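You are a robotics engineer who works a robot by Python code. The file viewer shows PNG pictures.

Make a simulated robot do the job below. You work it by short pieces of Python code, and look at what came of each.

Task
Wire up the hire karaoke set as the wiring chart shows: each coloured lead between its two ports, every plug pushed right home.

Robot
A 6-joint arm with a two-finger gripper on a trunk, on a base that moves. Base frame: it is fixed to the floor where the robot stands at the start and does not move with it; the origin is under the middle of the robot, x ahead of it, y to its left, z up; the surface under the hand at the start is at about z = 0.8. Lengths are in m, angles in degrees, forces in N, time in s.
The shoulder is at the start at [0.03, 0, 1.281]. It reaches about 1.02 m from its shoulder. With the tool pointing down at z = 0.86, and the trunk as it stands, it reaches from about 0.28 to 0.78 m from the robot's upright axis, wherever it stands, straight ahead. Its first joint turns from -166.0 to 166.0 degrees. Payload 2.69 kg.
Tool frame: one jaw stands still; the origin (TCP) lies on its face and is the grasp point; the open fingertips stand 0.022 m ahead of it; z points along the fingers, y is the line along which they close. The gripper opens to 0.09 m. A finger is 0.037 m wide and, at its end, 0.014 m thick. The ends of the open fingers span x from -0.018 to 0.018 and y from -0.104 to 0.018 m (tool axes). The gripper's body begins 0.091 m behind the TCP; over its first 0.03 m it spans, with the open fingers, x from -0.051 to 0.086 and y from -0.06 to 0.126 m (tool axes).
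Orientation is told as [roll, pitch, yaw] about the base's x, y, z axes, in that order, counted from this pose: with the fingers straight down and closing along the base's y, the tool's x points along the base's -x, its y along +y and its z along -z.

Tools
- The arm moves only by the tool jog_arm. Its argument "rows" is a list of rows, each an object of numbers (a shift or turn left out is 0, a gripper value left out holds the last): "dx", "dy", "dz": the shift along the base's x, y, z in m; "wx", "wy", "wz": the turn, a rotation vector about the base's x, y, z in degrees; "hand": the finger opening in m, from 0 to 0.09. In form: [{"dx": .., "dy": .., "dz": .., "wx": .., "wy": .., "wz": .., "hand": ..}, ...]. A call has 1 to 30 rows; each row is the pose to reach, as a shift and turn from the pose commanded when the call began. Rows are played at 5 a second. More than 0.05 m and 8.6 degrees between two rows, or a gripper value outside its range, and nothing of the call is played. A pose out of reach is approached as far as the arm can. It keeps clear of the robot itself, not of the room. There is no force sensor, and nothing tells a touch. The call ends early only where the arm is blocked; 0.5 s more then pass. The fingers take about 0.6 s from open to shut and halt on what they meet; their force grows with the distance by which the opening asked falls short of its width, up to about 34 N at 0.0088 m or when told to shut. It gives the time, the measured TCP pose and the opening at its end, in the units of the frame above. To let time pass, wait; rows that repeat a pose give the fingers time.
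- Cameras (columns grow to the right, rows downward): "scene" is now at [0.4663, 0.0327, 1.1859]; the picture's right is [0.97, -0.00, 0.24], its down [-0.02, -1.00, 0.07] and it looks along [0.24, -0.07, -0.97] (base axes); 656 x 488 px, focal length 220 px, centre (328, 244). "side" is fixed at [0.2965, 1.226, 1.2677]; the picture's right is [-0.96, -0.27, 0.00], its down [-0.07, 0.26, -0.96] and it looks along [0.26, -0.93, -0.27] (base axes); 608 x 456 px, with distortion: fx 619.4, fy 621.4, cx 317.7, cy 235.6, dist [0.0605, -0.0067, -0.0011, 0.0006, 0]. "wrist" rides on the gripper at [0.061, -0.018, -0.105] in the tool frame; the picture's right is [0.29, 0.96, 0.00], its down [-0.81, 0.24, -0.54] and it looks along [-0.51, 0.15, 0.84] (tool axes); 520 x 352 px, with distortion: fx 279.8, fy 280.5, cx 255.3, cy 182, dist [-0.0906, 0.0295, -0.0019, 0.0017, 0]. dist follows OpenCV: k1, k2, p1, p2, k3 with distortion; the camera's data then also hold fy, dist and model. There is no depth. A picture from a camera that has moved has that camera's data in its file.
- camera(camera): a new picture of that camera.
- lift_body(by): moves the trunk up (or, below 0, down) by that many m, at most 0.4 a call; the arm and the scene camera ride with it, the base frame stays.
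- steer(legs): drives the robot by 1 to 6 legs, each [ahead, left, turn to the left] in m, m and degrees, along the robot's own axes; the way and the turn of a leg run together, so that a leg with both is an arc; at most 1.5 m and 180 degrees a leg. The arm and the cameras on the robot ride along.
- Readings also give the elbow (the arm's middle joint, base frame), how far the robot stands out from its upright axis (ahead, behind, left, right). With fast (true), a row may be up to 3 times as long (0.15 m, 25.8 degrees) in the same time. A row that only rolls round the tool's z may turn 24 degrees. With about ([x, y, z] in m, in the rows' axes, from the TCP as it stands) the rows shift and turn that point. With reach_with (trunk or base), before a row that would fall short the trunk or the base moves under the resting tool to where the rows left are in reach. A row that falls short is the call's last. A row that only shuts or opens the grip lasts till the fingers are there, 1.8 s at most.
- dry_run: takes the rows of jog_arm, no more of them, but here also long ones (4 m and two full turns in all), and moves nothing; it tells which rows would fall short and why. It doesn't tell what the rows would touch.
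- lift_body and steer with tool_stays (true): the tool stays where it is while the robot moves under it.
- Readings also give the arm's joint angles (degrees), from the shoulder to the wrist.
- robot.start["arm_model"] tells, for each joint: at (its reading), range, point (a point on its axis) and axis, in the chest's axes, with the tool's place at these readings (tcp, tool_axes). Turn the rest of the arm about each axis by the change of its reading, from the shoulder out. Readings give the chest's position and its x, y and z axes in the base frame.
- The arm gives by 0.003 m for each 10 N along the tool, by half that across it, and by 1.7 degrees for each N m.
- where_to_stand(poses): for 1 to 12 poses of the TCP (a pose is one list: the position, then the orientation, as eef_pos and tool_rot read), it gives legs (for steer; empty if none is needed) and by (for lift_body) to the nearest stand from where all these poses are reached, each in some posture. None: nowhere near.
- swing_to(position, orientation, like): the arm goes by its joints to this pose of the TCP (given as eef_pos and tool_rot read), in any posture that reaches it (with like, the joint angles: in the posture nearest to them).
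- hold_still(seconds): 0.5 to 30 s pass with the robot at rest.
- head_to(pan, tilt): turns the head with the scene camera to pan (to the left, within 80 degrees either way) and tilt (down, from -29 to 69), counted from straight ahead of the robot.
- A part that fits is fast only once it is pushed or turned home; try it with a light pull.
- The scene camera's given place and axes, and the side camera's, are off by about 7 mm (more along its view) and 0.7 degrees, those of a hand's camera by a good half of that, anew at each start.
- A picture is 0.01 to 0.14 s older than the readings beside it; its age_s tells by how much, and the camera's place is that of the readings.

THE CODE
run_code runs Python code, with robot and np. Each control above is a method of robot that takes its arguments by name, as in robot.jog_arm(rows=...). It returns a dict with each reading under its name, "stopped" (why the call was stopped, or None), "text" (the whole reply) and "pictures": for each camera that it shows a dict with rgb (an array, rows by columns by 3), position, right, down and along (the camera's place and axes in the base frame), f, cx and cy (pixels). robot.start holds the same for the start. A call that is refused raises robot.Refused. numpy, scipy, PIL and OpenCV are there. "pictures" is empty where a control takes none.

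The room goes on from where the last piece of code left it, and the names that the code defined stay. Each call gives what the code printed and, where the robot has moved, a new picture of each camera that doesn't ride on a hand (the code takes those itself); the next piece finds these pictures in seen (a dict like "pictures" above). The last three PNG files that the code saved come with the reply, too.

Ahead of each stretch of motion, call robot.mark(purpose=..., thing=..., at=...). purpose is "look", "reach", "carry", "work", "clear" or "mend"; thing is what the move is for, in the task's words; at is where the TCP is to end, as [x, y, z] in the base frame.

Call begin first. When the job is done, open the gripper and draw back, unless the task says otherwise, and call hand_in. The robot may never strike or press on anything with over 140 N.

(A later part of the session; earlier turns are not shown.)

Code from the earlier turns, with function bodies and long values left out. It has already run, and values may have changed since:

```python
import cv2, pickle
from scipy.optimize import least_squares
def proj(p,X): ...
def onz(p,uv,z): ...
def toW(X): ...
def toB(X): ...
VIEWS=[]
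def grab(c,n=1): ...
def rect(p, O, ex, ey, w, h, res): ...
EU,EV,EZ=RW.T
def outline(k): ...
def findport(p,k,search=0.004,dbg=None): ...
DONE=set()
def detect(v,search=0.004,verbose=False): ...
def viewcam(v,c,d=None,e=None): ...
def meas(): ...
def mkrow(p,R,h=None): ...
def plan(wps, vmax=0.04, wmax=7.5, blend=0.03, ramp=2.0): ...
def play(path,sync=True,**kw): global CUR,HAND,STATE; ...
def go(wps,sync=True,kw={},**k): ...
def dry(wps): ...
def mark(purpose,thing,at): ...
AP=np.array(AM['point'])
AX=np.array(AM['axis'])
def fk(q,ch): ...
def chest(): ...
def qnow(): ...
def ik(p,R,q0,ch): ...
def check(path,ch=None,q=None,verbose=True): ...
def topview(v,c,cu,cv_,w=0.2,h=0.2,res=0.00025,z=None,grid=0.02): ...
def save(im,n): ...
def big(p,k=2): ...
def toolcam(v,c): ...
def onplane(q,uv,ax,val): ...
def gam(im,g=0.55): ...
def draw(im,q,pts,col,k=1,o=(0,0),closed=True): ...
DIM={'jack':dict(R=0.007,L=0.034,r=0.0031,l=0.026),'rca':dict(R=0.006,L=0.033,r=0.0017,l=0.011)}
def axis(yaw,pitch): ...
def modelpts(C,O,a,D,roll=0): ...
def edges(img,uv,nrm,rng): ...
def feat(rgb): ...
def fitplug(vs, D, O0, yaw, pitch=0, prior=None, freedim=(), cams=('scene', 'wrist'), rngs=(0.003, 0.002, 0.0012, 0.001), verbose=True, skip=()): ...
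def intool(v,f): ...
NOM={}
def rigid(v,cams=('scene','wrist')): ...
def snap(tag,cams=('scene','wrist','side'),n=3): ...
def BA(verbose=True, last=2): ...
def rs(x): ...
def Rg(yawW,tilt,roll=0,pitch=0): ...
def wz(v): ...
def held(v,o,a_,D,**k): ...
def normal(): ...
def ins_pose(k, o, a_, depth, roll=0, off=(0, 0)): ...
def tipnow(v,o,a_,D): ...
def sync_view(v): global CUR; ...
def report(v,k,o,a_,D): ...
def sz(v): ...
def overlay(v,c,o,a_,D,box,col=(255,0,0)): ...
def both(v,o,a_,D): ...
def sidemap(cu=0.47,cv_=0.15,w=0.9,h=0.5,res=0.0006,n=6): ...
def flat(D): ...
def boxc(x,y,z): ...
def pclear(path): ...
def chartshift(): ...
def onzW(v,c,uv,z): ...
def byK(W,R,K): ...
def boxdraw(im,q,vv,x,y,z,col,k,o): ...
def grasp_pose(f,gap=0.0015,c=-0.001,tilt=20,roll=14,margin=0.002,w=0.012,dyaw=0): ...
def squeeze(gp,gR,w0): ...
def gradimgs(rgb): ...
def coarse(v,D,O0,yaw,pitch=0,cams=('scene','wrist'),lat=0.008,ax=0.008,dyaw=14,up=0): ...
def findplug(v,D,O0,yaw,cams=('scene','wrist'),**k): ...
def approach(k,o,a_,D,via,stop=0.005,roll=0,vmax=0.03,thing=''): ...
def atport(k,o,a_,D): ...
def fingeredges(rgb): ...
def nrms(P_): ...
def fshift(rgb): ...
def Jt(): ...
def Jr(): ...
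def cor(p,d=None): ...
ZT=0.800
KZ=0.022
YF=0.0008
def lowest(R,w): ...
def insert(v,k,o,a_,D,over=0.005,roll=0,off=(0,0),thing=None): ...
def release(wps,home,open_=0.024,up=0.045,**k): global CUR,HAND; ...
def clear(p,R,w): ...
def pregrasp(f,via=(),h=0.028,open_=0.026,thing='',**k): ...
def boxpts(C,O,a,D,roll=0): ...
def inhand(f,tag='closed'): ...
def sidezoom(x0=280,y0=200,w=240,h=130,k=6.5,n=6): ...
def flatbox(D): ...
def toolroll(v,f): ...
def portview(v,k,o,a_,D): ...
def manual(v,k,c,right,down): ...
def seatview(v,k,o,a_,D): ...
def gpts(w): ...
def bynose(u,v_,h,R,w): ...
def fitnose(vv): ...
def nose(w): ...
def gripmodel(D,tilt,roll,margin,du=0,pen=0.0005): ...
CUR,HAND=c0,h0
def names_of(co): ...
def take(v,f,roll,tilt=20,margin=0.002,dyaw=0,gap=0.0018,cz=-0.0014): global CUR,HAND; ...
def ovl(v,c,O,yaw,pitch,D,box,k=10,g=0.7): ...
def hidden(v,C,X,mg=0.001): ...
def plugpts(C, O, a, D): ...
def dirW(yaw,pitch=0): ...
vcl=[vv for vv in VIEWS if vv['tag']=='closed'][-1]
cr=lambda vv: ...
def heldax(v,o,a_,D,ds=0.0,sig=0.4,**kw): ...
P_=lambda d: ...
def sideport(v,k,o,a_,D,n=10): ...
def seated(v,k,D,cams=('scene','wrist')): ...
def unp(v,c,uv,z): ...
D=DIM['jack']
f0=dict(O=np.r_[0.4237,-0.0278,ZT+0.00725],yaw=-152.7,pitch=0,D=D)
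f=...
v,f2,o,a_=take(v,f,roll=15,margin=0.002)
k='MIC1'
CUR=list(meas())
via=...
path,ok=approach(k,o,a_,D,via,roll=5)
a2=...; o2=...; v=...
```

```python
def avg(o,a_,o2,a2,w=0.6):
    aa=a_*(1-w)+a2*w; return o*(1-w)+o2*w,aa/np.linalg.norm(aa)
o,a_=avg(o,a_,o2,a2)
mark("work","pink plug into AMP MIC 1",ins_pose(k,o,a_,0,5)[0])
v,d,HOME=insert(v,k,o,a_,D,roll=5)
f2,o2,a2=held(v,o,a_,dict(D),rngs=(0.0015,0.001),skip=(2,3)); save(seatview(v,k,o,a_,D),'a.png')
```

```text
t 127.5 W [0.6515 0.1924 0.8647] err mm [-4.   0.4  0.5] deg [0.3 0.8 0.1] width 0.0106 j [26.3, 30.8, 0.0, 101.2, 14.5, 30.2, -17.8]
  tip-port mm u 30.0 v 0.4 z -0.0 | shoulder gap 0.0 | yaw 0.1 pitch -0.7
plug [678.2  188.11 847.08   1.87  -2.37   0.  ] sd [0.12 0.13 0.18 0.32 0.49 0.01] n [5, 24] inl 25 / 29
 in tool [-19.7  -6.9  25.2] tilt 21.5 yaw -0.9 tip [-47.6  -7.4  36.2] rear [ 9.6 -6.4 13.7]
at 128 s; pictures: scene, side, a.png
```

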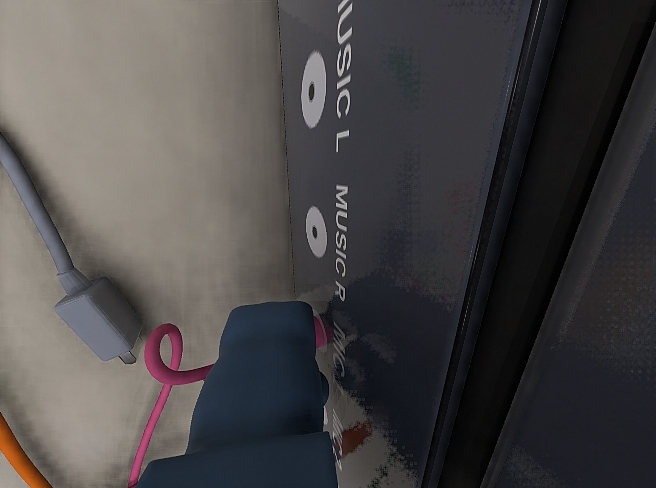

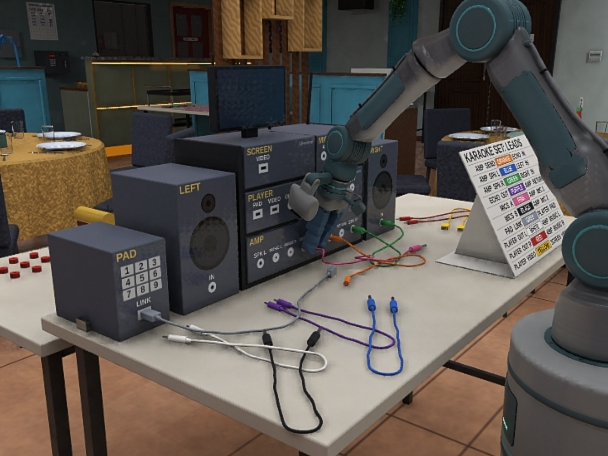

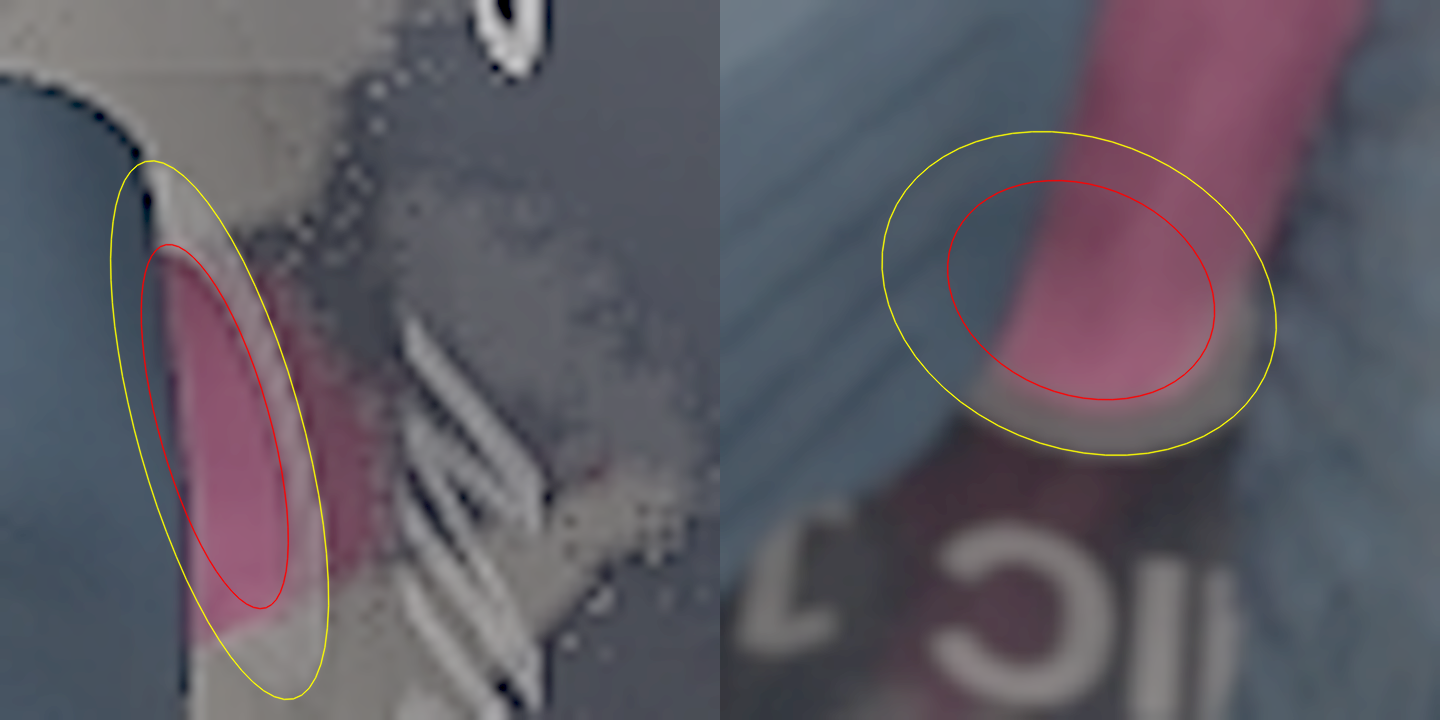

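```python
DONE.add('MIC1')
D=DIM['rca']
va=[vv for vv in VIEWS if vv['tag']=='atMIC1'][-1]
fB=findplug(va,D,[0.527,0.229],118,cams=('scene',),lat=0.008,ax=0.008,dyaw=10); save(fB['im'],'a.png')
save(topview(va,'scene',0.56,0.22,0.2,0.14,0.0002),'b.png')
def grasp_pose(f,gap=0.0015,c=-0.001,tilt=20,roll=14,margin=0.002,w=0.012,dyaw=0,s0=None):
    D=f['D']; hw=D['W']/2 if 'W' in D else D['R']; hh=D['H']/2 if 'W' in D else D['R']; t=np.radians(tilt)
    ahead=max(0.0167*np.cos(t)+KZ*np.sin(t),0.012*np.cos(t)+0.008*np.sin(t)+0.0097)+margin
    if 'W' in D: hw=hw*np.cos(np.radians(roll))+hh*np.sin(np.radians(roll))
    R=Rg(f['yaw']+dyaw,tilt,roll); a=axis(f['yaw']+dyaw,0); s0=s0 if s0 is not None else (0.015 if dyaw<0 else 0.028)
    O=toB(f['O'])-axis(f['yaw'],0)*s0+a*s0; O[2]=ZT+hh
    A=np.array([a,R[:,1],EZ]); b=np.array([a@O-ahead,R[:,1]@O-(YF-hw-gap),ZT+c-min(lowest(R,w))])
    return np.linalg.solve(A,b),R
for dy in(0,-10,-15,-20,-25):
    gp,gR=grasp_pose(fB,tilt=48,roll=12.5,margin=0.0007,w=0.008,dyaw=dy); qq,e_=ik(gp,gR,np.array([35,40,100,60,70,-150.]),chest()); X=toW(gpts(0.017)@gR.T+gp)
    print(dy,clear(gp,gR,0.022),qq.round(),e_<1e-3,'cam',X[-44:-36].min(0).round(3),X[-44:-36].max(0).round(3))
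print(AP,AX)
```

```text
plug [539.84 225.15 805.73 106.18   0.05   0.  ] sd [0.18 0.2  0.29 0.47 0.68 0.01] n [29] inl 22 / 29
0 (-8, 123) [  38.   50.   85.   34.   85. -132.] True cam [0.575 0.046 0.816] [0.633 0.11  0.878]
-10 (27, 100) [  40.   47.   91.   39.   79. -130.] True cam [0.552 0.04  0.816] [0.608 0.099 0.878]
-15 (46, 96) [  40.   45.   95.   42.   76. -129.] True cam [0.54  0.04  0.816] [0.595 0.094 0.878]
-20 (62, 78) [  41.   44.   98.   45.   73. -128.] True cam [0.527 0.037 0.816] [0.582 0.094 0.878]
-25 (71, 70) [  42.   42.  101.   48.   69. -127.] True cam [0.515 0.035 0.816] [0.569 0.095 0.878]
[[ 0.0273  0.0004 -0.1724]
 [ 0.0268  0.0005  0.0007]
 [ 0.0674 -0.0069  0.1152]
 [ 0.1985 -0.0309  0.369 ]
 [ 0.2963 -0.0487  0.2914]
 [ 0.4354 -0.0741  0.0797]
 [ 0.4357 -0.0742  0.0097]] [[ 0.0025 -0.0004 -1.    ]
 [ 0.1797  0.9837  0.0001]
 [ 0.      0.      0.    ]
 [ 0.1797  0.9837  0.0001]
 [ 0.5465 -0.0998 -0.8315]
 [ 0.18    0.9837  0.0003]
 [ 0.0039 -0.0004 -1.    ]]
at 128 s; pictures: a.png, b.png
```

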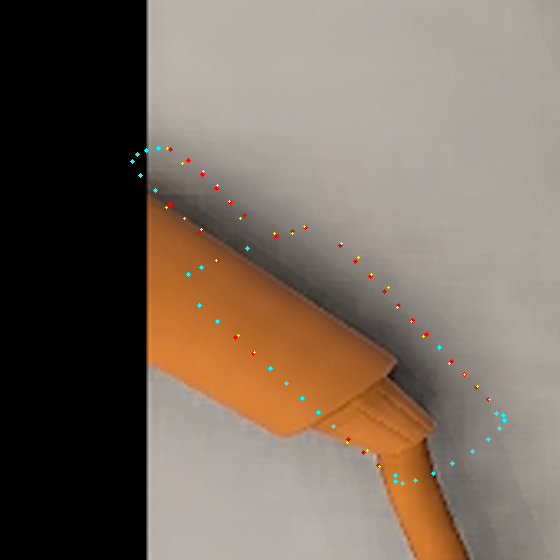

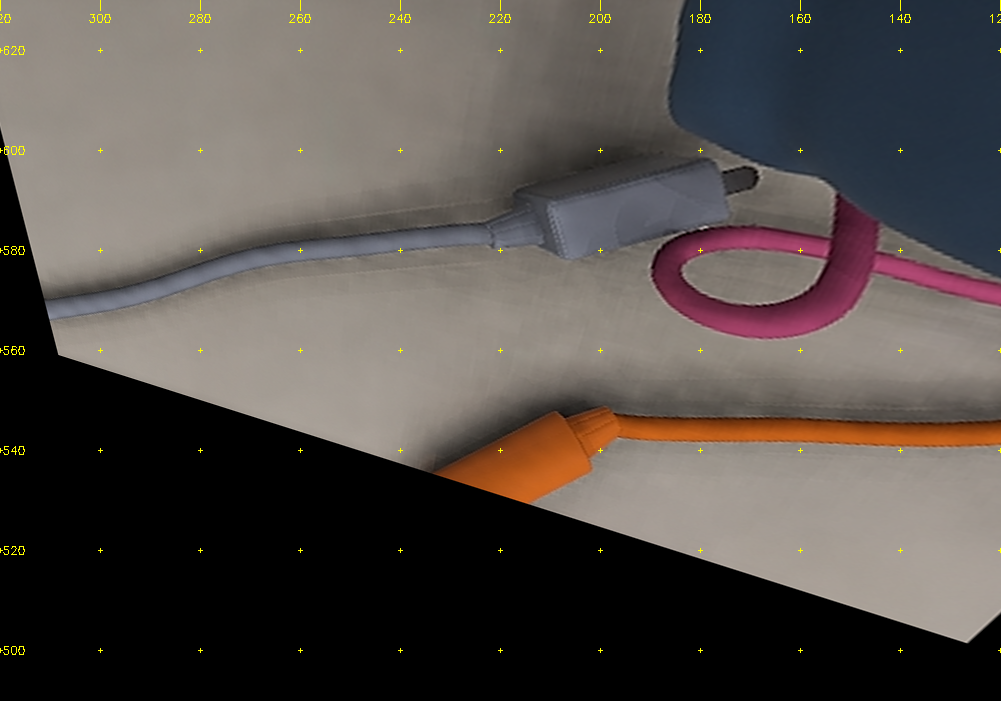

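```python
fB=dict(O=np.array([0.528,0.234,ZT+0.00575]),yaw=116,pitch=0,D=D)
gp,gR=grasp_pose(fB,tilt=47,roll=13,margin=0.0007,w=0.022,dyaw=-19,gap=0.002)
wps=[(toB([0.58,0.205,0.905]),Rg(25,25,12)),(toB([0.545,0.21,0.895]),Rg(70,38,13)),(gp+EZ*0.045,gR),(gp+EZ*0.026,gR)]
path=release(wps,HOME,open_=0.024,up=0.035,vmax=0.035,blend=0.015); ok,_=check(path); c=pclear(path[3:]+[(gp,gR,0.024)])
if ok and c.min()>2:
    mark("clear","pink plug in AMP MIC 1",path[5][0]); 
    n1=6; play(path[:3],sync=False); mark("reach","orange lead's second plug",gp); play(path[3:]+[path[-1]])
    v=snap('oBpre'); detect(v,0.003); BA(False)
    f=findplug(v,D,fB['O'],116,lat=0.006,ax=0.006,dyaw=10); save(np.hstack([f['im'],wz(v)]),'a.png'); save(sidezoom(290,200,160,110,8),'b.png')
```

```text
OK rows 19 err 0.0000 min [  26.   23.   93.   14.   29. -127.] max [ 39.  43. 110.  46.  81. -17.] step [ 2.  3.  3. 10.  5. 16.]
  clear of panel, chart (mm) [ 8 66] at rows [ 0 10] of 17
t 128.8 W [0.6477 0.1941 0.8641] err mm [-0.7  0.1 -0.2] deg [-0.4  0.2  0.1] width 0.0241 j [25.9, 30.0, 0.0, 102.5, 14.0, 28.9, -17.3]
t 132.3 W [0.5332 0.2073 0.8591] err mm [-1.7  0.1  2. ] deg [ 0.2 -0.  -0.1] width 0.0241 j [38.8, 41.6, 0.0, 94.5, 38.1, 79.9, -127.9]
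plug [526.64 233.08 805.68 117.13   0.09   0.  ] sd [0.04 0.09 0.08 0.13 0.15 0.01] n [34, 50] inl 80 / 84
at 132 s; pictures: scene, side, a.png, b.png
```

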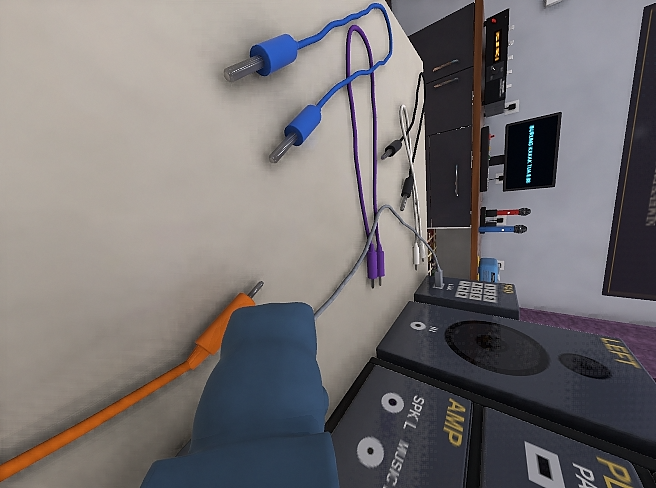

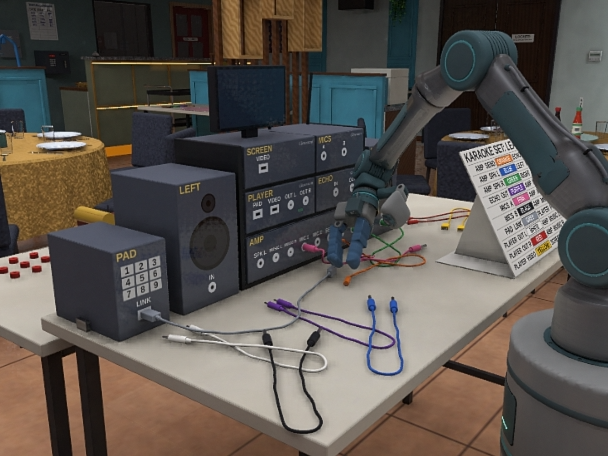

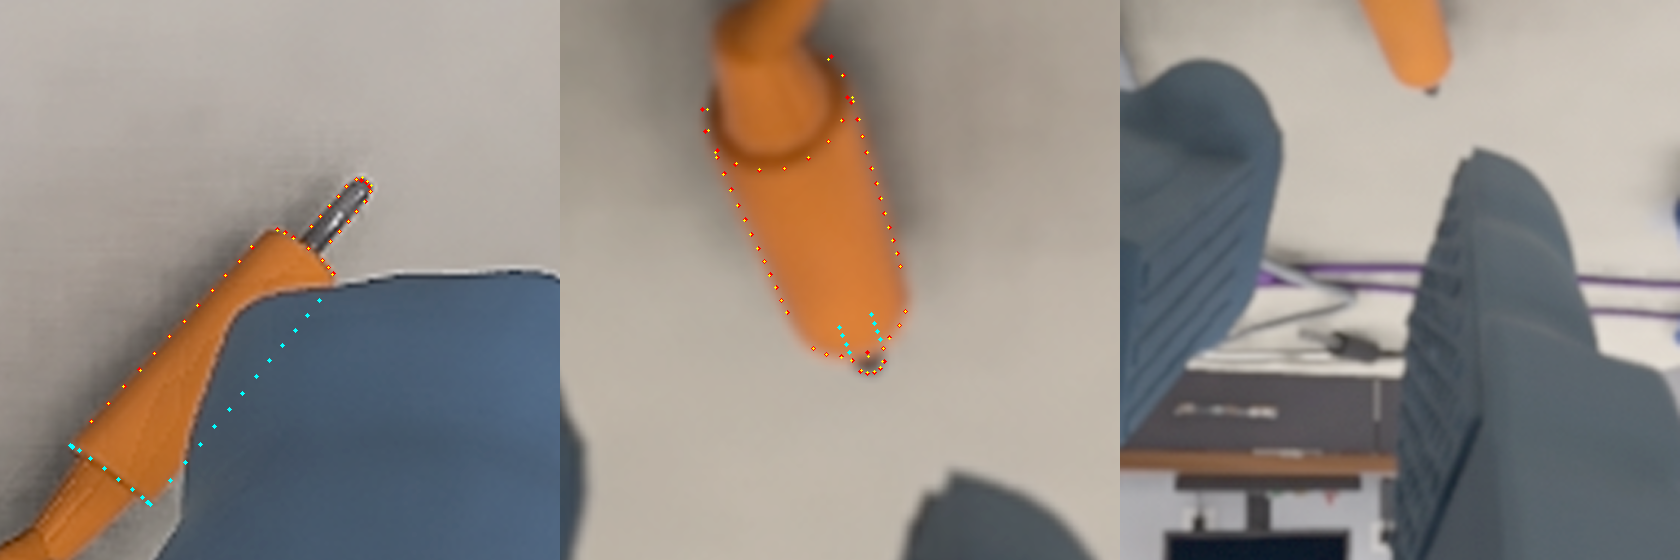

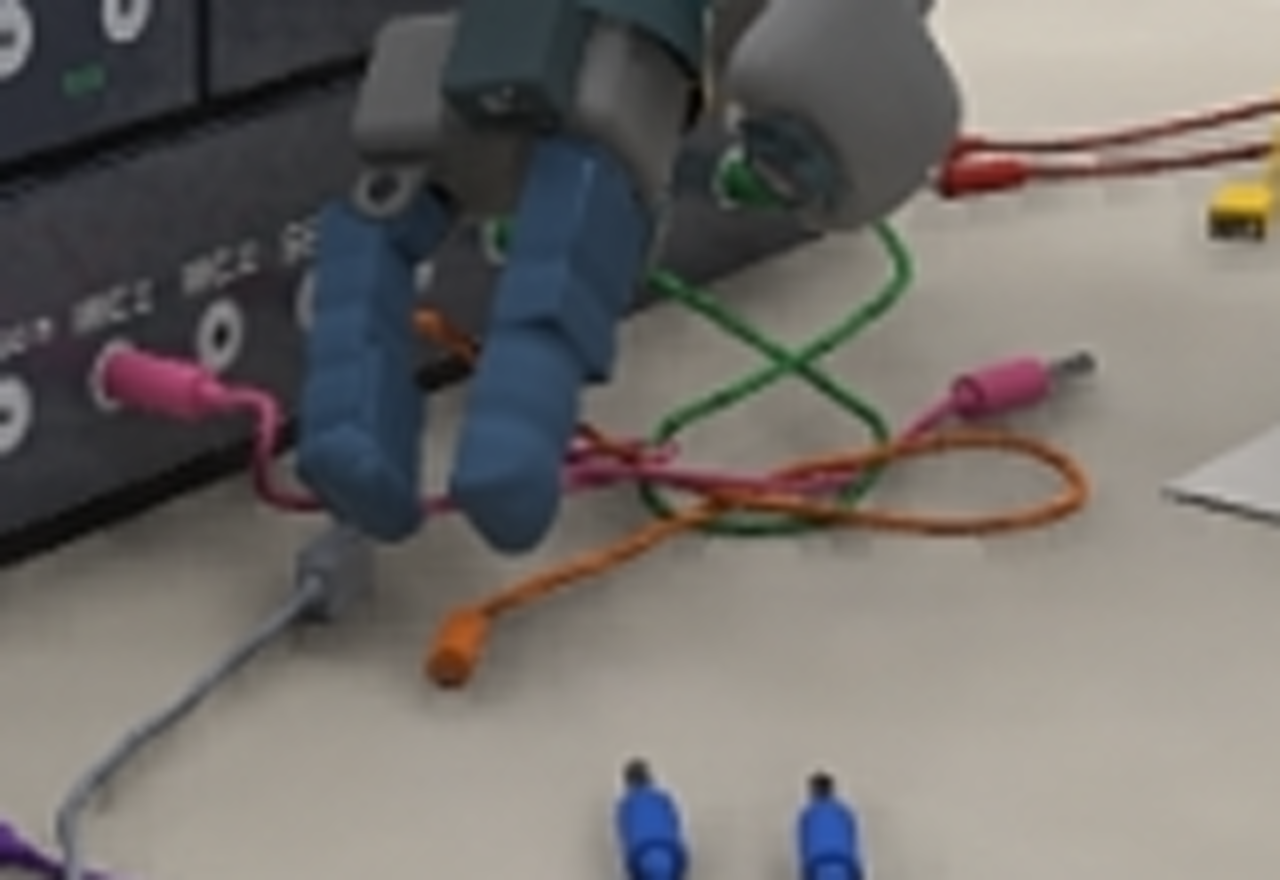

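```python
def take(v,f,roll,tilt=20,margin=0.002,dyaw=0,gap=0.0018,cz=-0.0012,fit=True):
    global CUR,HAND
    D=f['D']; wd=D['W'] if 'W' in D else 2*D['R']; wf=wd-(0.0015 if 'W' in D else 0.004); w1=wd+0.005+max(0,-np.sin(np.radians(dyaw)))*0.016; w0=wd+0.001
    sync_view(v); kw=dict(roll=roll,tilt=tilt,margin=margin,dyaw=dyaw)
    if HAND-w1<0.004: w1=HAND
    p1,R=grasp_pose(f,gap=gap,c=0.0015,w=w1,**kw); p2,_=grasp_pose(f,gap=0.0003,c=cz,w=wf,**kw)
    hh=min(0.013,max(0.004,CUR[0][2]-p1[2]-0.004))
    path=plan([(p1+EZ*hh,R,w1),(p1,R,w1)],vmax=0.02,ramp=1.5,blend=0.004); pclear(path)
    play(path,sync=True); mid=[]
    if w1-w0>0.008: wm=(w1+w0)/2; pm=grasp_pose(f,gap=gap*0.7,c=0.0005,w=wm,**kw)[0]; mid=[(pm,R,wm),(pm,R,wm)]
    else: pm=p1
    play(mid+[((pm+p2)/2,R,w0),(p2,R,w0)]+squeeze(p2,R,w0)[1:],sync=False)
    if fit and tilt<30: return inhand(f)
    return inhand48(f,tilt)
def fit48(v,D,o,a_,ds=0.0,sig=0.5,search=True):
    # plug seen from behind: small search over skew, then edge fit tied along the axis
    A=toW(v['R']@a_); best=None; rear=o-a_*D['L']
    for dy in((-5,0,5) if search else (0,)):
        aa=a_+np.array([0,np.sin(np.radians(dy)),0]); aa/=np.linalg.norm(aa); oo=rear+aa*(D['L']+ds); O_=toW(v['pos']+v['R']@oo); A=toW(v['R']@aa)
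        g=fitplug(v,D,O_,np.degrees(np.arctan2(A[1],A[0])),np.degrees(np.arcsin(A[2])),prior=lambda x:[(x[:3]-O_*1e3)@A/sig],rngs=(0.002,0.0015,0.001,0.001),cams=('wrist',),verbose=True)
        g['o'],g['a']=intool(v,g); best=(best or [])+[g]
        o1,a1=g['o'],g['a']; print('   o',(o1*1e3).round(1),'tilt %.1f yaw %.1f'%(np.degrees(np.arctan2(a1[2],-a1[0])),np.degrees(np.arcsin(a1[1]))),'tip',((o1+a1*D['l'])*1e3).round(1),'rear',((o1-a1*D['L'])*1e3).round(1))
    return best
def inhand48(f,tilt):
    v=snap('closed',n=5); D=f['D']; t=np.radians(tilt); a_=np.array([-np.cos(t),-0.05,np.sin(t)]); a_/=np.linalg.norm(a_)
    rear=(toB(f['O'])-axis(f['yaw'],0)*D['L']-v['pos'])@v['R']; rear[1]=-0.0042
    gs=fit48(v,D,rear+a_*D['L'],a_); save(np.hstack([g['im'] for g in gs]),'a.png'); save(np.hstack([sz(v),wz(v)]),'b.png'); return v,gs[1],gs[1]['o'],gs[1]['a']
v,f2,o,a_=take(v,f,roll=13,tilt=47,margin=0.0007,dyaw=-19,gap=0.002)
```

```text
clear of panel, chart (mm) [27 98] at rows [1 1] of 3
t 133.3 W [0.5359 0.2068 0.8337] err mm [ 1.1  0.2 -0.6] deg [ 0.1 -0.4  0.3] width 0.0241 j [38.6, 44.2, 0.0, 93.8, 37.6, 78.7, -130.0]
t 140.0 W [0.5331 0.2068 0.8258] err mm [-1.3  0.2  0.7] deg [-0.1  0.4 -0.1] width 0.0 j [38.6, 44.8, 0.0, 94.2, 37.7, 78.0, -129.9]
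plug [533.56 235.54 806.5   90.32  -1.73   0.  ] sd [ 8.    0.56  8.   10.   10.    0.01] n [0] inl 0 / 0
   o [-6.3 -8.6 32.8] tilt 47.0 yaw -7.8 tip [-15.4 -10.4  42.5] rear [15.3 -4.2  9.6]
plug [531.02 235.44 807.11  95.27  -0.57   0.  ] sd [4.65 0.66 7.89 8.37 9.94 0.01] n [1] inl 1 / 1
   o [-6.5 -5.9 32.9] tilt 47.0 yaw -2.7 tip [-15.7  -6.6  42.8] rear [15.3 -4.4  9.6]
plug [528.24 235.08 807.76 100.05   0.57   0.  ] sd [4.99 0.99 7.68 8.46 9.81 0.01] n [1] inl 1 / 1
   o [-6.5 -3.1 33. ] tilt 47.0 yaw 2.2 tip [-15.7  -2.6  42.8] rear [15.3 -4.3  9.6]
at 140 s; pictures: scene, side, a.png, b.png
```

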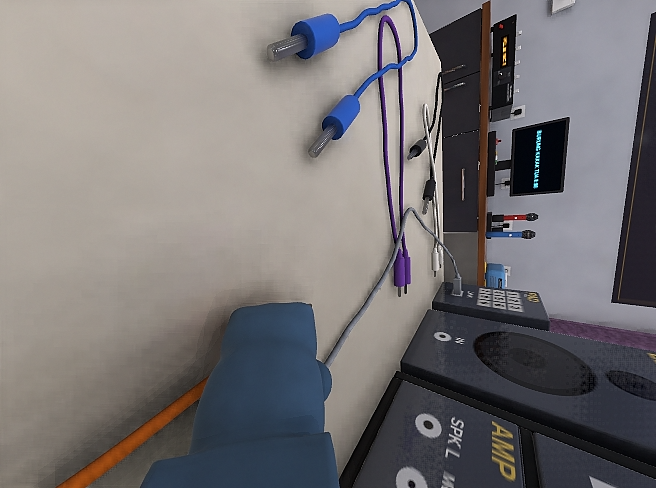

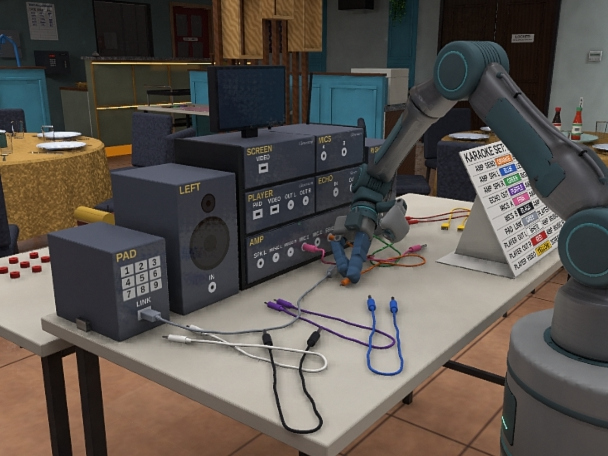

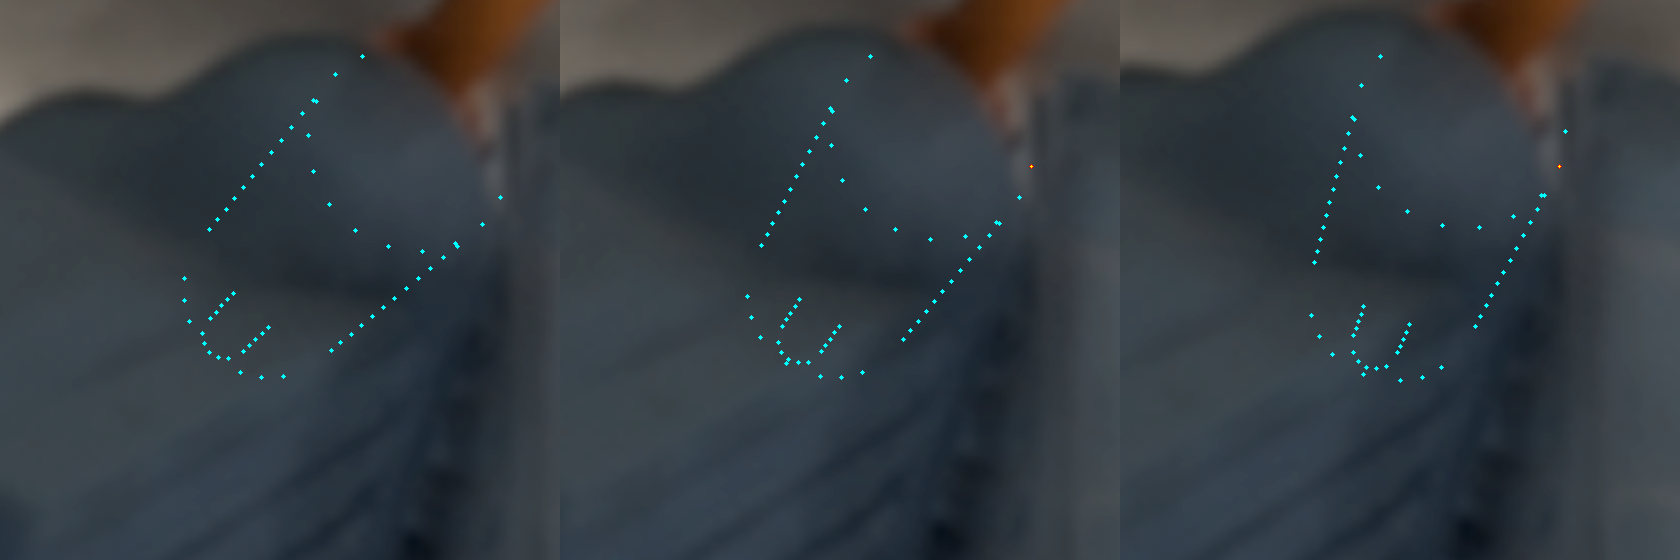

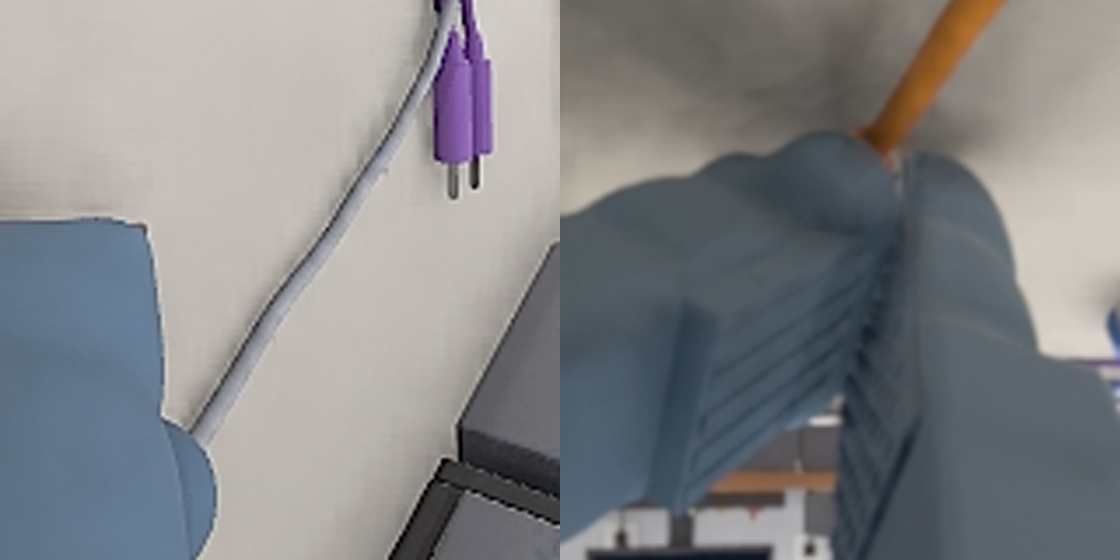

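```python
vi=[vv for vv in VIEWS if vv['tag']=='inSEND'][-1]; vr=[vv for vv in VIEWS if vv['tag']=='atSEND'][-1]
def tooluv(vv,uv,y):
    qq=viewcam(vv,'side'); s=least_squares(lambda x:proj(qq,vv['pos']+vv['R']@np.array([x[0],y,x[1]]))[0]-uv,[0.06,-0.1]); return (s.x*1e3).round(1)
for p_ in((718,205),(722,268),(808,265),(808,170)):
    print(p_,[tooluv(vi,np.array(p_)/8+[300,200]-0.5+1/16,y) for y in(-0.003,-0.018,-0.033)])
def sideov(vv,x0,y0,w,h,k_):
    im=np.ascontiguousarray(gam(cv2.resize(vv['pics']['side']['rgb'][y0:y0+h,x0:x0+w],None,fx=k_,fy=k_,interpolation=cv2.INTER_CUBIC),0.7)); qq=viewcam(vv,'side')
    for p_ in proj(qq,gpts(vv['width'])@vv['R'].T+vv['pos']): cv2.circle(im,tuple(((p_-[x0,y0]+.5)*k_).round().astype(int)),2,(255,255,0),-1)
    c0,Rc=NOM['wrist']; c0=c0+np.array([0.003,0.004,0.001])*0
    for p_ in proj(qq,(c0+boxc([-.015,.015],[-.013,.013],[0,-.025])@Rc.T)@vv['R'].T+vv['pos']): cv2.circle(im,tuple(((p_-[x0,y0]+.5)*k_).round().astype(int)),3,(255,0,0),1)
    return im
save(np.hstack([sideov(vi,320,175,100,80,9),sideov(vcl,290,195,100,80,9)]),'a.png')
save(sidezoom(310,215,100,80,12,n=8),'b.png')
```

```text
(718, 205) [array([  60.7, -115.5]), array([  56.5, -110.2]), array([  52.3, -104.9])]
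(722, 268) [array([  76.6, -106.9]), array([  72.6, -101.5]), array([ 68.6, -96.1])]
(808, 265) [array([  90.3, -129.6]), array([  86.4, -124.5]), array([  82.6, -119.3])]
(808, 170) [array([  67.5, -144. ]), array([  63.4, -139. ]), array([  59.3, -134. ])]
at 140 s; pictures: a.png, b.png
```

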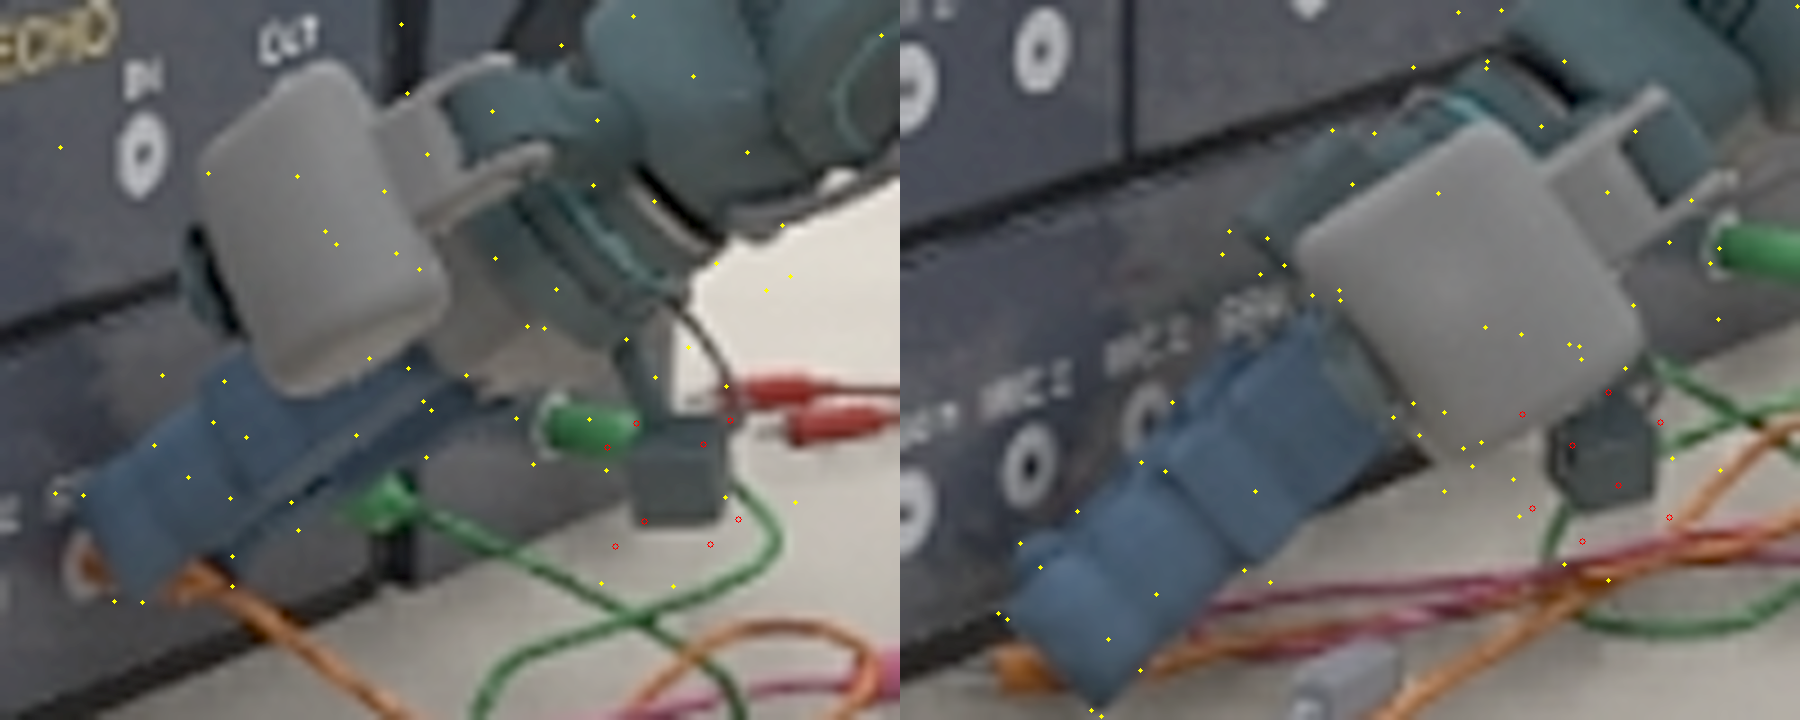

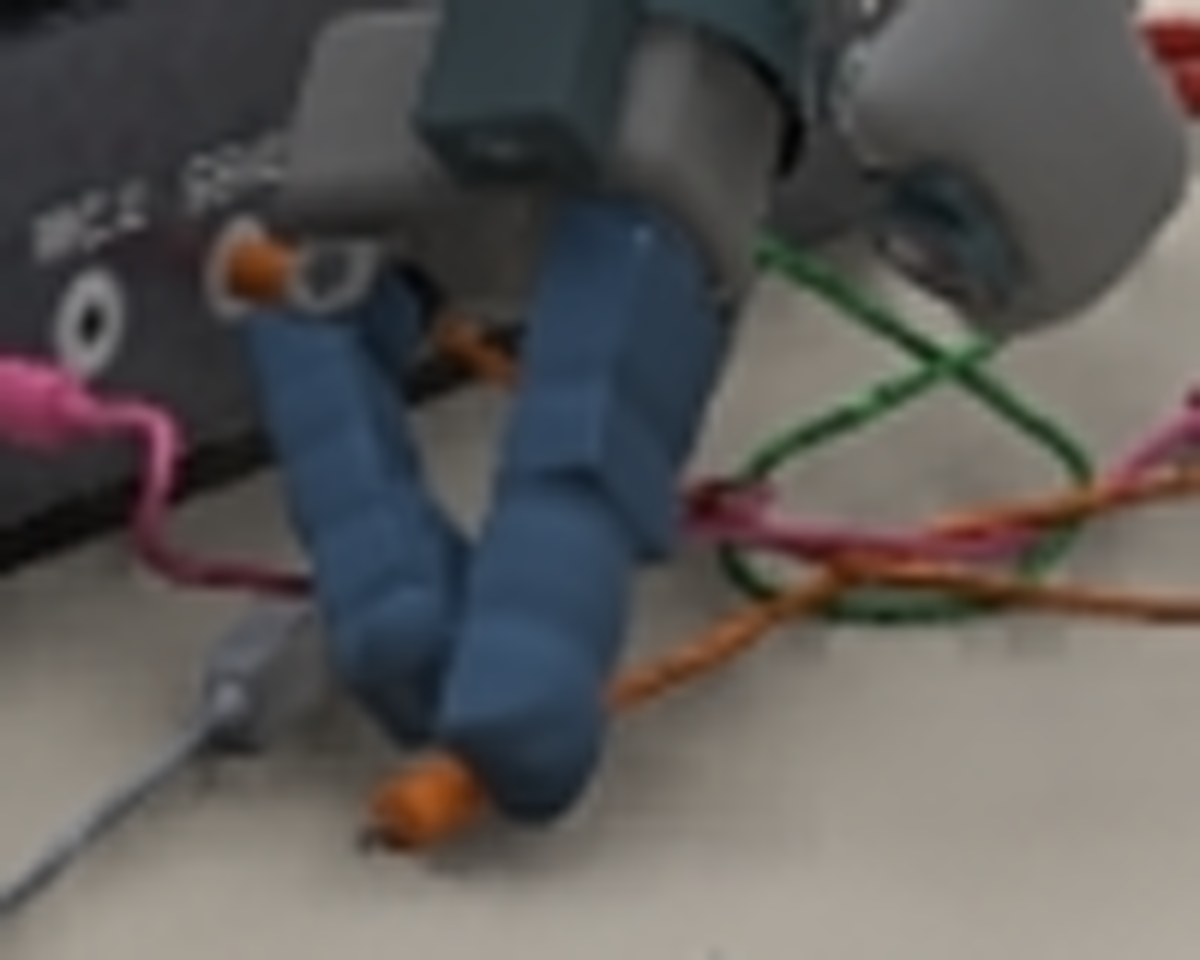

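```python
def gpts(w):
    yn,zn=nose(w); yo=lambda z:(yn*(z+0.085)-0.045*(zn-z))/(zn+0.085)-0.0135
    cam=np.array([[x_,y_,z_] for y_ in(-.035,-.001) for x_,z_ in((.0735,-.099),(.087,-.123),(.05,-.113),(.063,-.138))])
    return np.r_[boxc([-.017,.017],[.001,.016],[KZ]),boxc([-.019,.019],[.001,.035],[-.03,-.09]),boxc([-.0128,.0128],[yn-.0097],[zn]),boxc([-.0225,.0225],[yn],[zn]),boxc([-.015,.015],[yo(-.012)],[-.012]),boxc([-.016,.016],[yo(-.05)],[-.05]),
        boxc([-.022,.03],[-.06,.04],[-.091,-.125]),boxc([-.042,.03],[-.02,.03],[-.088,-.125]),boxc([-.05,.03],[.05,.126],[-.075,-.14]),cam,
        np.array([[.047*np.cos(t),.047*np.sin(t),z] for t in np.arange(12)*np.pi/6 for z in(-.17,-.24,-.28)])]
for t_,rolls in((53,(8,10)),(56,(6,8)),(58,(5,7))):
    for r_ in rolls: print(t_,r_,[gripmodel(D,t_,r_,m_) for m_ in(-0.0005,0.002,0.0035)])
print([unp(v,'side',np.array(p_)/12+[310,215]-0.5+1/24,ZT+0.00575).round(4) for p_ in((405,815),(368,842))])
fB=dict(O=np.array([0.531,0.241,ZT+0.00575]),yaw=95,pitch=0,D=D)
gp,gR=grasp_pose(fB,tilt=56,roll=7.5,margin=-0.0005,w=0.02,gap=0.002); CUR=list(meas())
path=plan([(CUR[0]+EZ*0.008,CUR[1],0.0),(gp+EZ*0.018,gR,0.02),(gp+EZ*0.022,gR,0.02)],vmax=0.02,blend=0.006); ok,_=check(path); c=pclear(path+[(gp,gR,0.02)]); X=toW(gpts(0.017)@gR.T+gp); print('cam',X[-44:-36].min(0).round(3),X[-44:-36].max(0).round(3))
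if ok and c.min()>2:
    mark("mend","orange lead's second plug",gp); play(path+[path[-1]]); v=snap('oBpre2'); detect(v,0.003); BA(False)
    f=findplug(v,D,fB['O'],95,lat=0.006,ax=0.007,dyaw=14); save(np.hstack([f['im'],wz(v)]),'a.png'); save(sidezoom(310,215,100,80,12,n=8),'b.png')
```

```text
53 8 [(np.float64(7.4), 27, array([18.9, -4.6,  8.1]), array([0. , 0.9])), (np.float64(7.3), 29, array([17.4, -4.6, 10.1]), array([0., 1.])), (np.float64(6.9), 34, array([16.5, -4.6, 11.3]), array([0. , 1.1]))]
53 10 [(np.float64(7.5), 26, array([18.7, -4.6,  8. ]), array([0. , 0.1])), (np.float64(7.4), 27, array([17.2, -4.6, 10. ]), array([0. , 0.2])), (np.float64(7.0), 33, array([16.3, -4.6, 11.2]), array([0. , 0.4]))]
56 6 [(np.float64(7.6), 25, array([19.2, -4.6,  7. ]), array([0. , 0.9])), (np.float64(7.6), 25, array([17.8, -4.7,  9.1]), array([0. , 0.9])), (np.float64(7.4), 29, array([16.9, -4.7, 10.3]), array([0., 1.]))]
56 8 [(np.float64(7.7), 24, array([19. , -4.6,  6.9]), array([0. , 0.2])), (np.float64(7.7), 24, array([17.6, -4.6,  8.9]), array([0. , 0.2])), (np.float64(7.5), 28, array([16.7, -4.6, 10.2]), array([0. , 0.3]))]
58 5 [(np.float64(7.7), 24, array([19.2, -4.6,  6.1]), array([0. , 0.8])), (np.float64(7.7), 24, array([17.9, -4.6,  8.3]), array([0. , 0.8])), (np.float64(7.6), 26, array([17.1, -4.6,  9.5]), array([0. , 0.9]))]
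58 7 [(np.float64(7.8), 23, array([19.1, -4.7,  6. ]), array([0. , 0.1])), (np.float64(7.8), 23, array([17.7, -4.7,  8.1]), array([0. , 0.1])), (np.float64(7.7), 25, array([16.9, -4.7,  9.4]), array([0. , 0.1]))]
[array([0.5332, 0.2325]), array([0.5305, 0.2476])]
OK rows 4 err 0.0000 min [  38.   43.   94.   38.   78. -138.] max [  41.   45.   99.   47.   80. -129.] step [1. 1. 2. 5. 1. 4.]
  clear of panel, chart (mm) [28 80] at rows [0 3] of 5
cam [0.54  0.064 0.818] [0.58  0.096 0.853]
t 141.1 W [0.5297 0.2123 0.8509] err mm [ 0.5 -1.3  0.9] deg [ 0.  -0.1  0.1] width 0.02 j [41.5, 42.9, 0.0, 98.6, 47.1, 79.8, -138.1]
plug [531.59 237.73 805.7   95.04   0.27   0.  ] sd [0.05 0.11 0.07 0.15 0.18 0.01] n [28, 43] inl 66 / 71
at 141 s; pictures: scene, side, a.png, b.png
```

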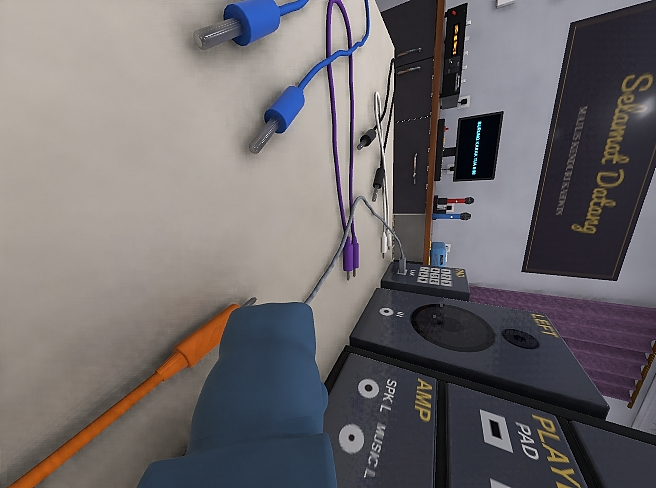

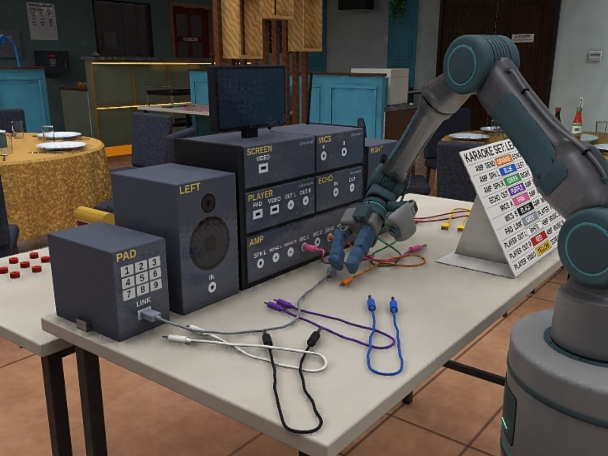

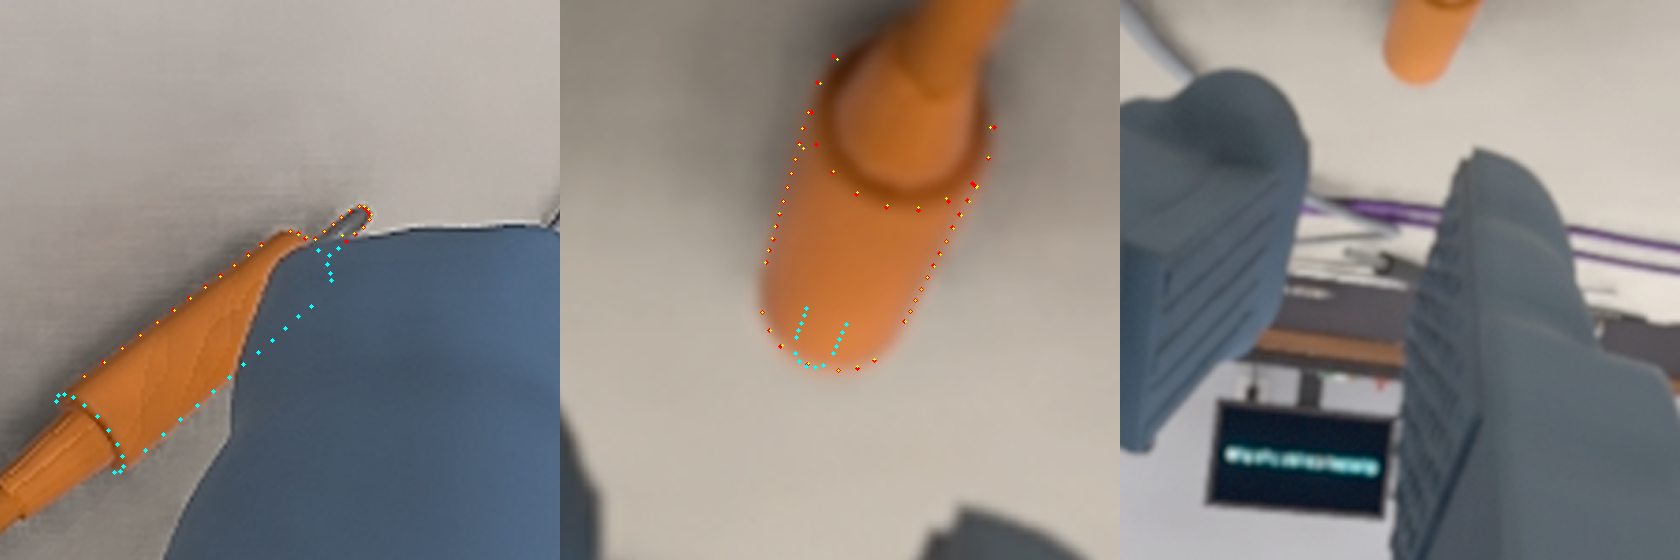

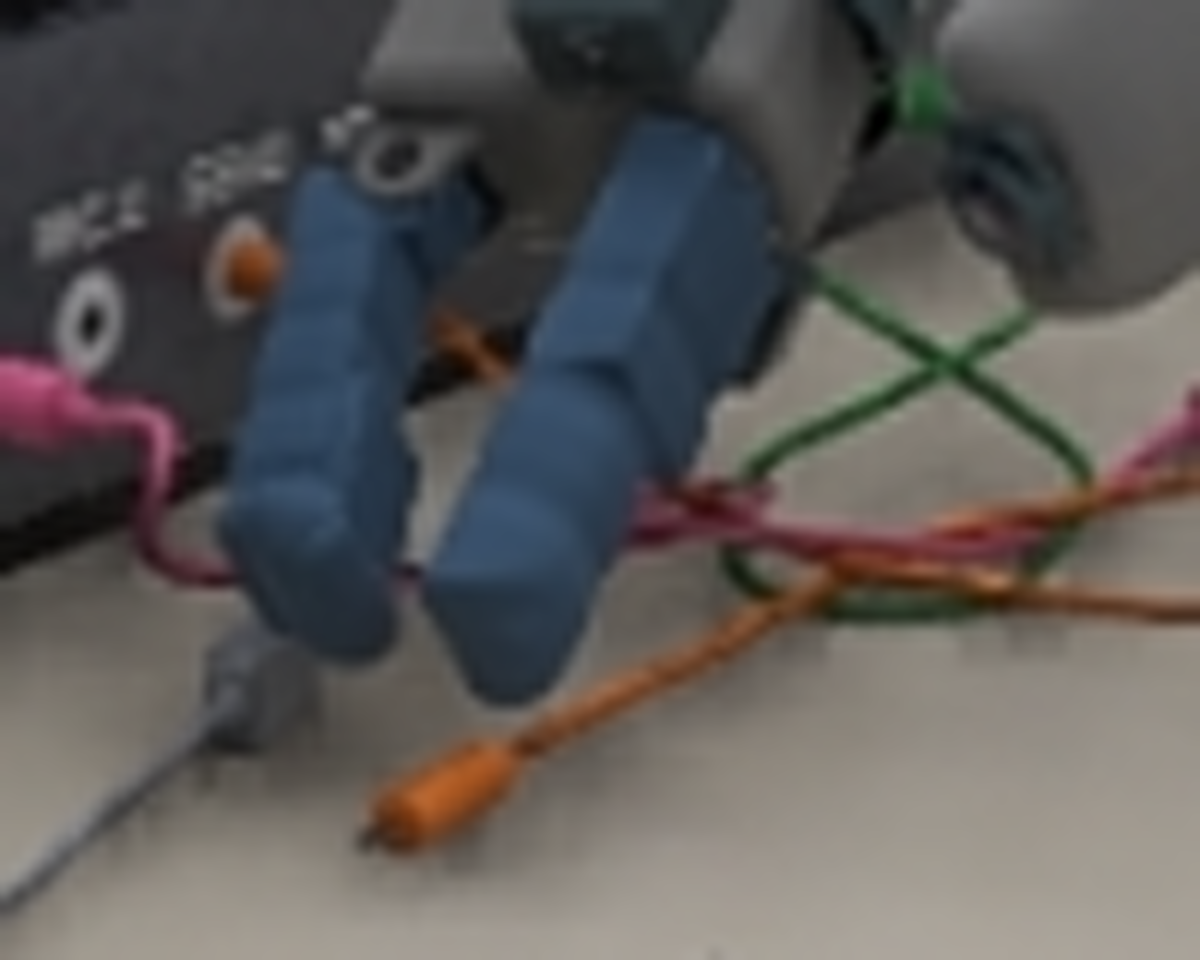

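```python
gp,gR=grasp_pose(f,tilt=56,roll=7.5,margin=0.0,w=0.008); mark("reach","orange lead's second plug",gp)
v,f2,o,a_=take(v,f,roll=7.5,tilt=56,margin=0.0,gap=0.0018)
save(sidezoom(310,215,100,80,12,n=8),'c.png')
```

```text
clear of panel, chart (mm) [61 80] at rows [0 0] of 3
t 142.0 W [0.5294 0.2105 0.8298] err mm [-1.1  0.5 -0.7] deg [ 0.1 -0.   0.2] width 0.02 j [41.8, 45.1, 0.0, 98.3, 47.1, 78.8, -139.6]
t 143.5 W [0.5318 0.21   0.825 ] err mm [0.6 0.  0.4] deg [-0.2  0.  -0.1] width 0.0087 j [41.8, 45.6, 0.0, 98.1, 47.3, 78.2, -139.5]
plug [533.57 237.59 805.96  91.62  -0.91   0.  ] sd [2.74 0.48 2.58 4.76 4.42 0.01] n [24] inl 12 / 24
   o [-0.2 -6.4 33.4] tilt 56.3 yaw -3.3 tip [-7.7 -7.2 44.6] rear [17.5 -4.6  6.8]
plug [532.71 237.46 805.99  93.21  -0.9    0.  ] sd [0.22 0.46 0.16 0.38 0.28 0.01] n [29] inl 20 / 29
   o [-0.1 -5.6 33.4] tilt 56.5 yaw -1.7 tip [-7.6 -5.9 44.7] rear [17.5 -4.6  6.7]
plug [529.88 237.35 804.5   98.25  -3.26   0.  ] sd [0.15 0.46 0.15 0.26 0.29 0.01] n [31] inl 25 / 31
   o [ 1.3 -2.9 34.5] tilt 59.5 yaw 3.0 tip [-5.5 -2.2 46.2] rear [17.5 -4.6  7. ]
at 144 s; pictures: scene, side, a.png, b.png, c.png
```

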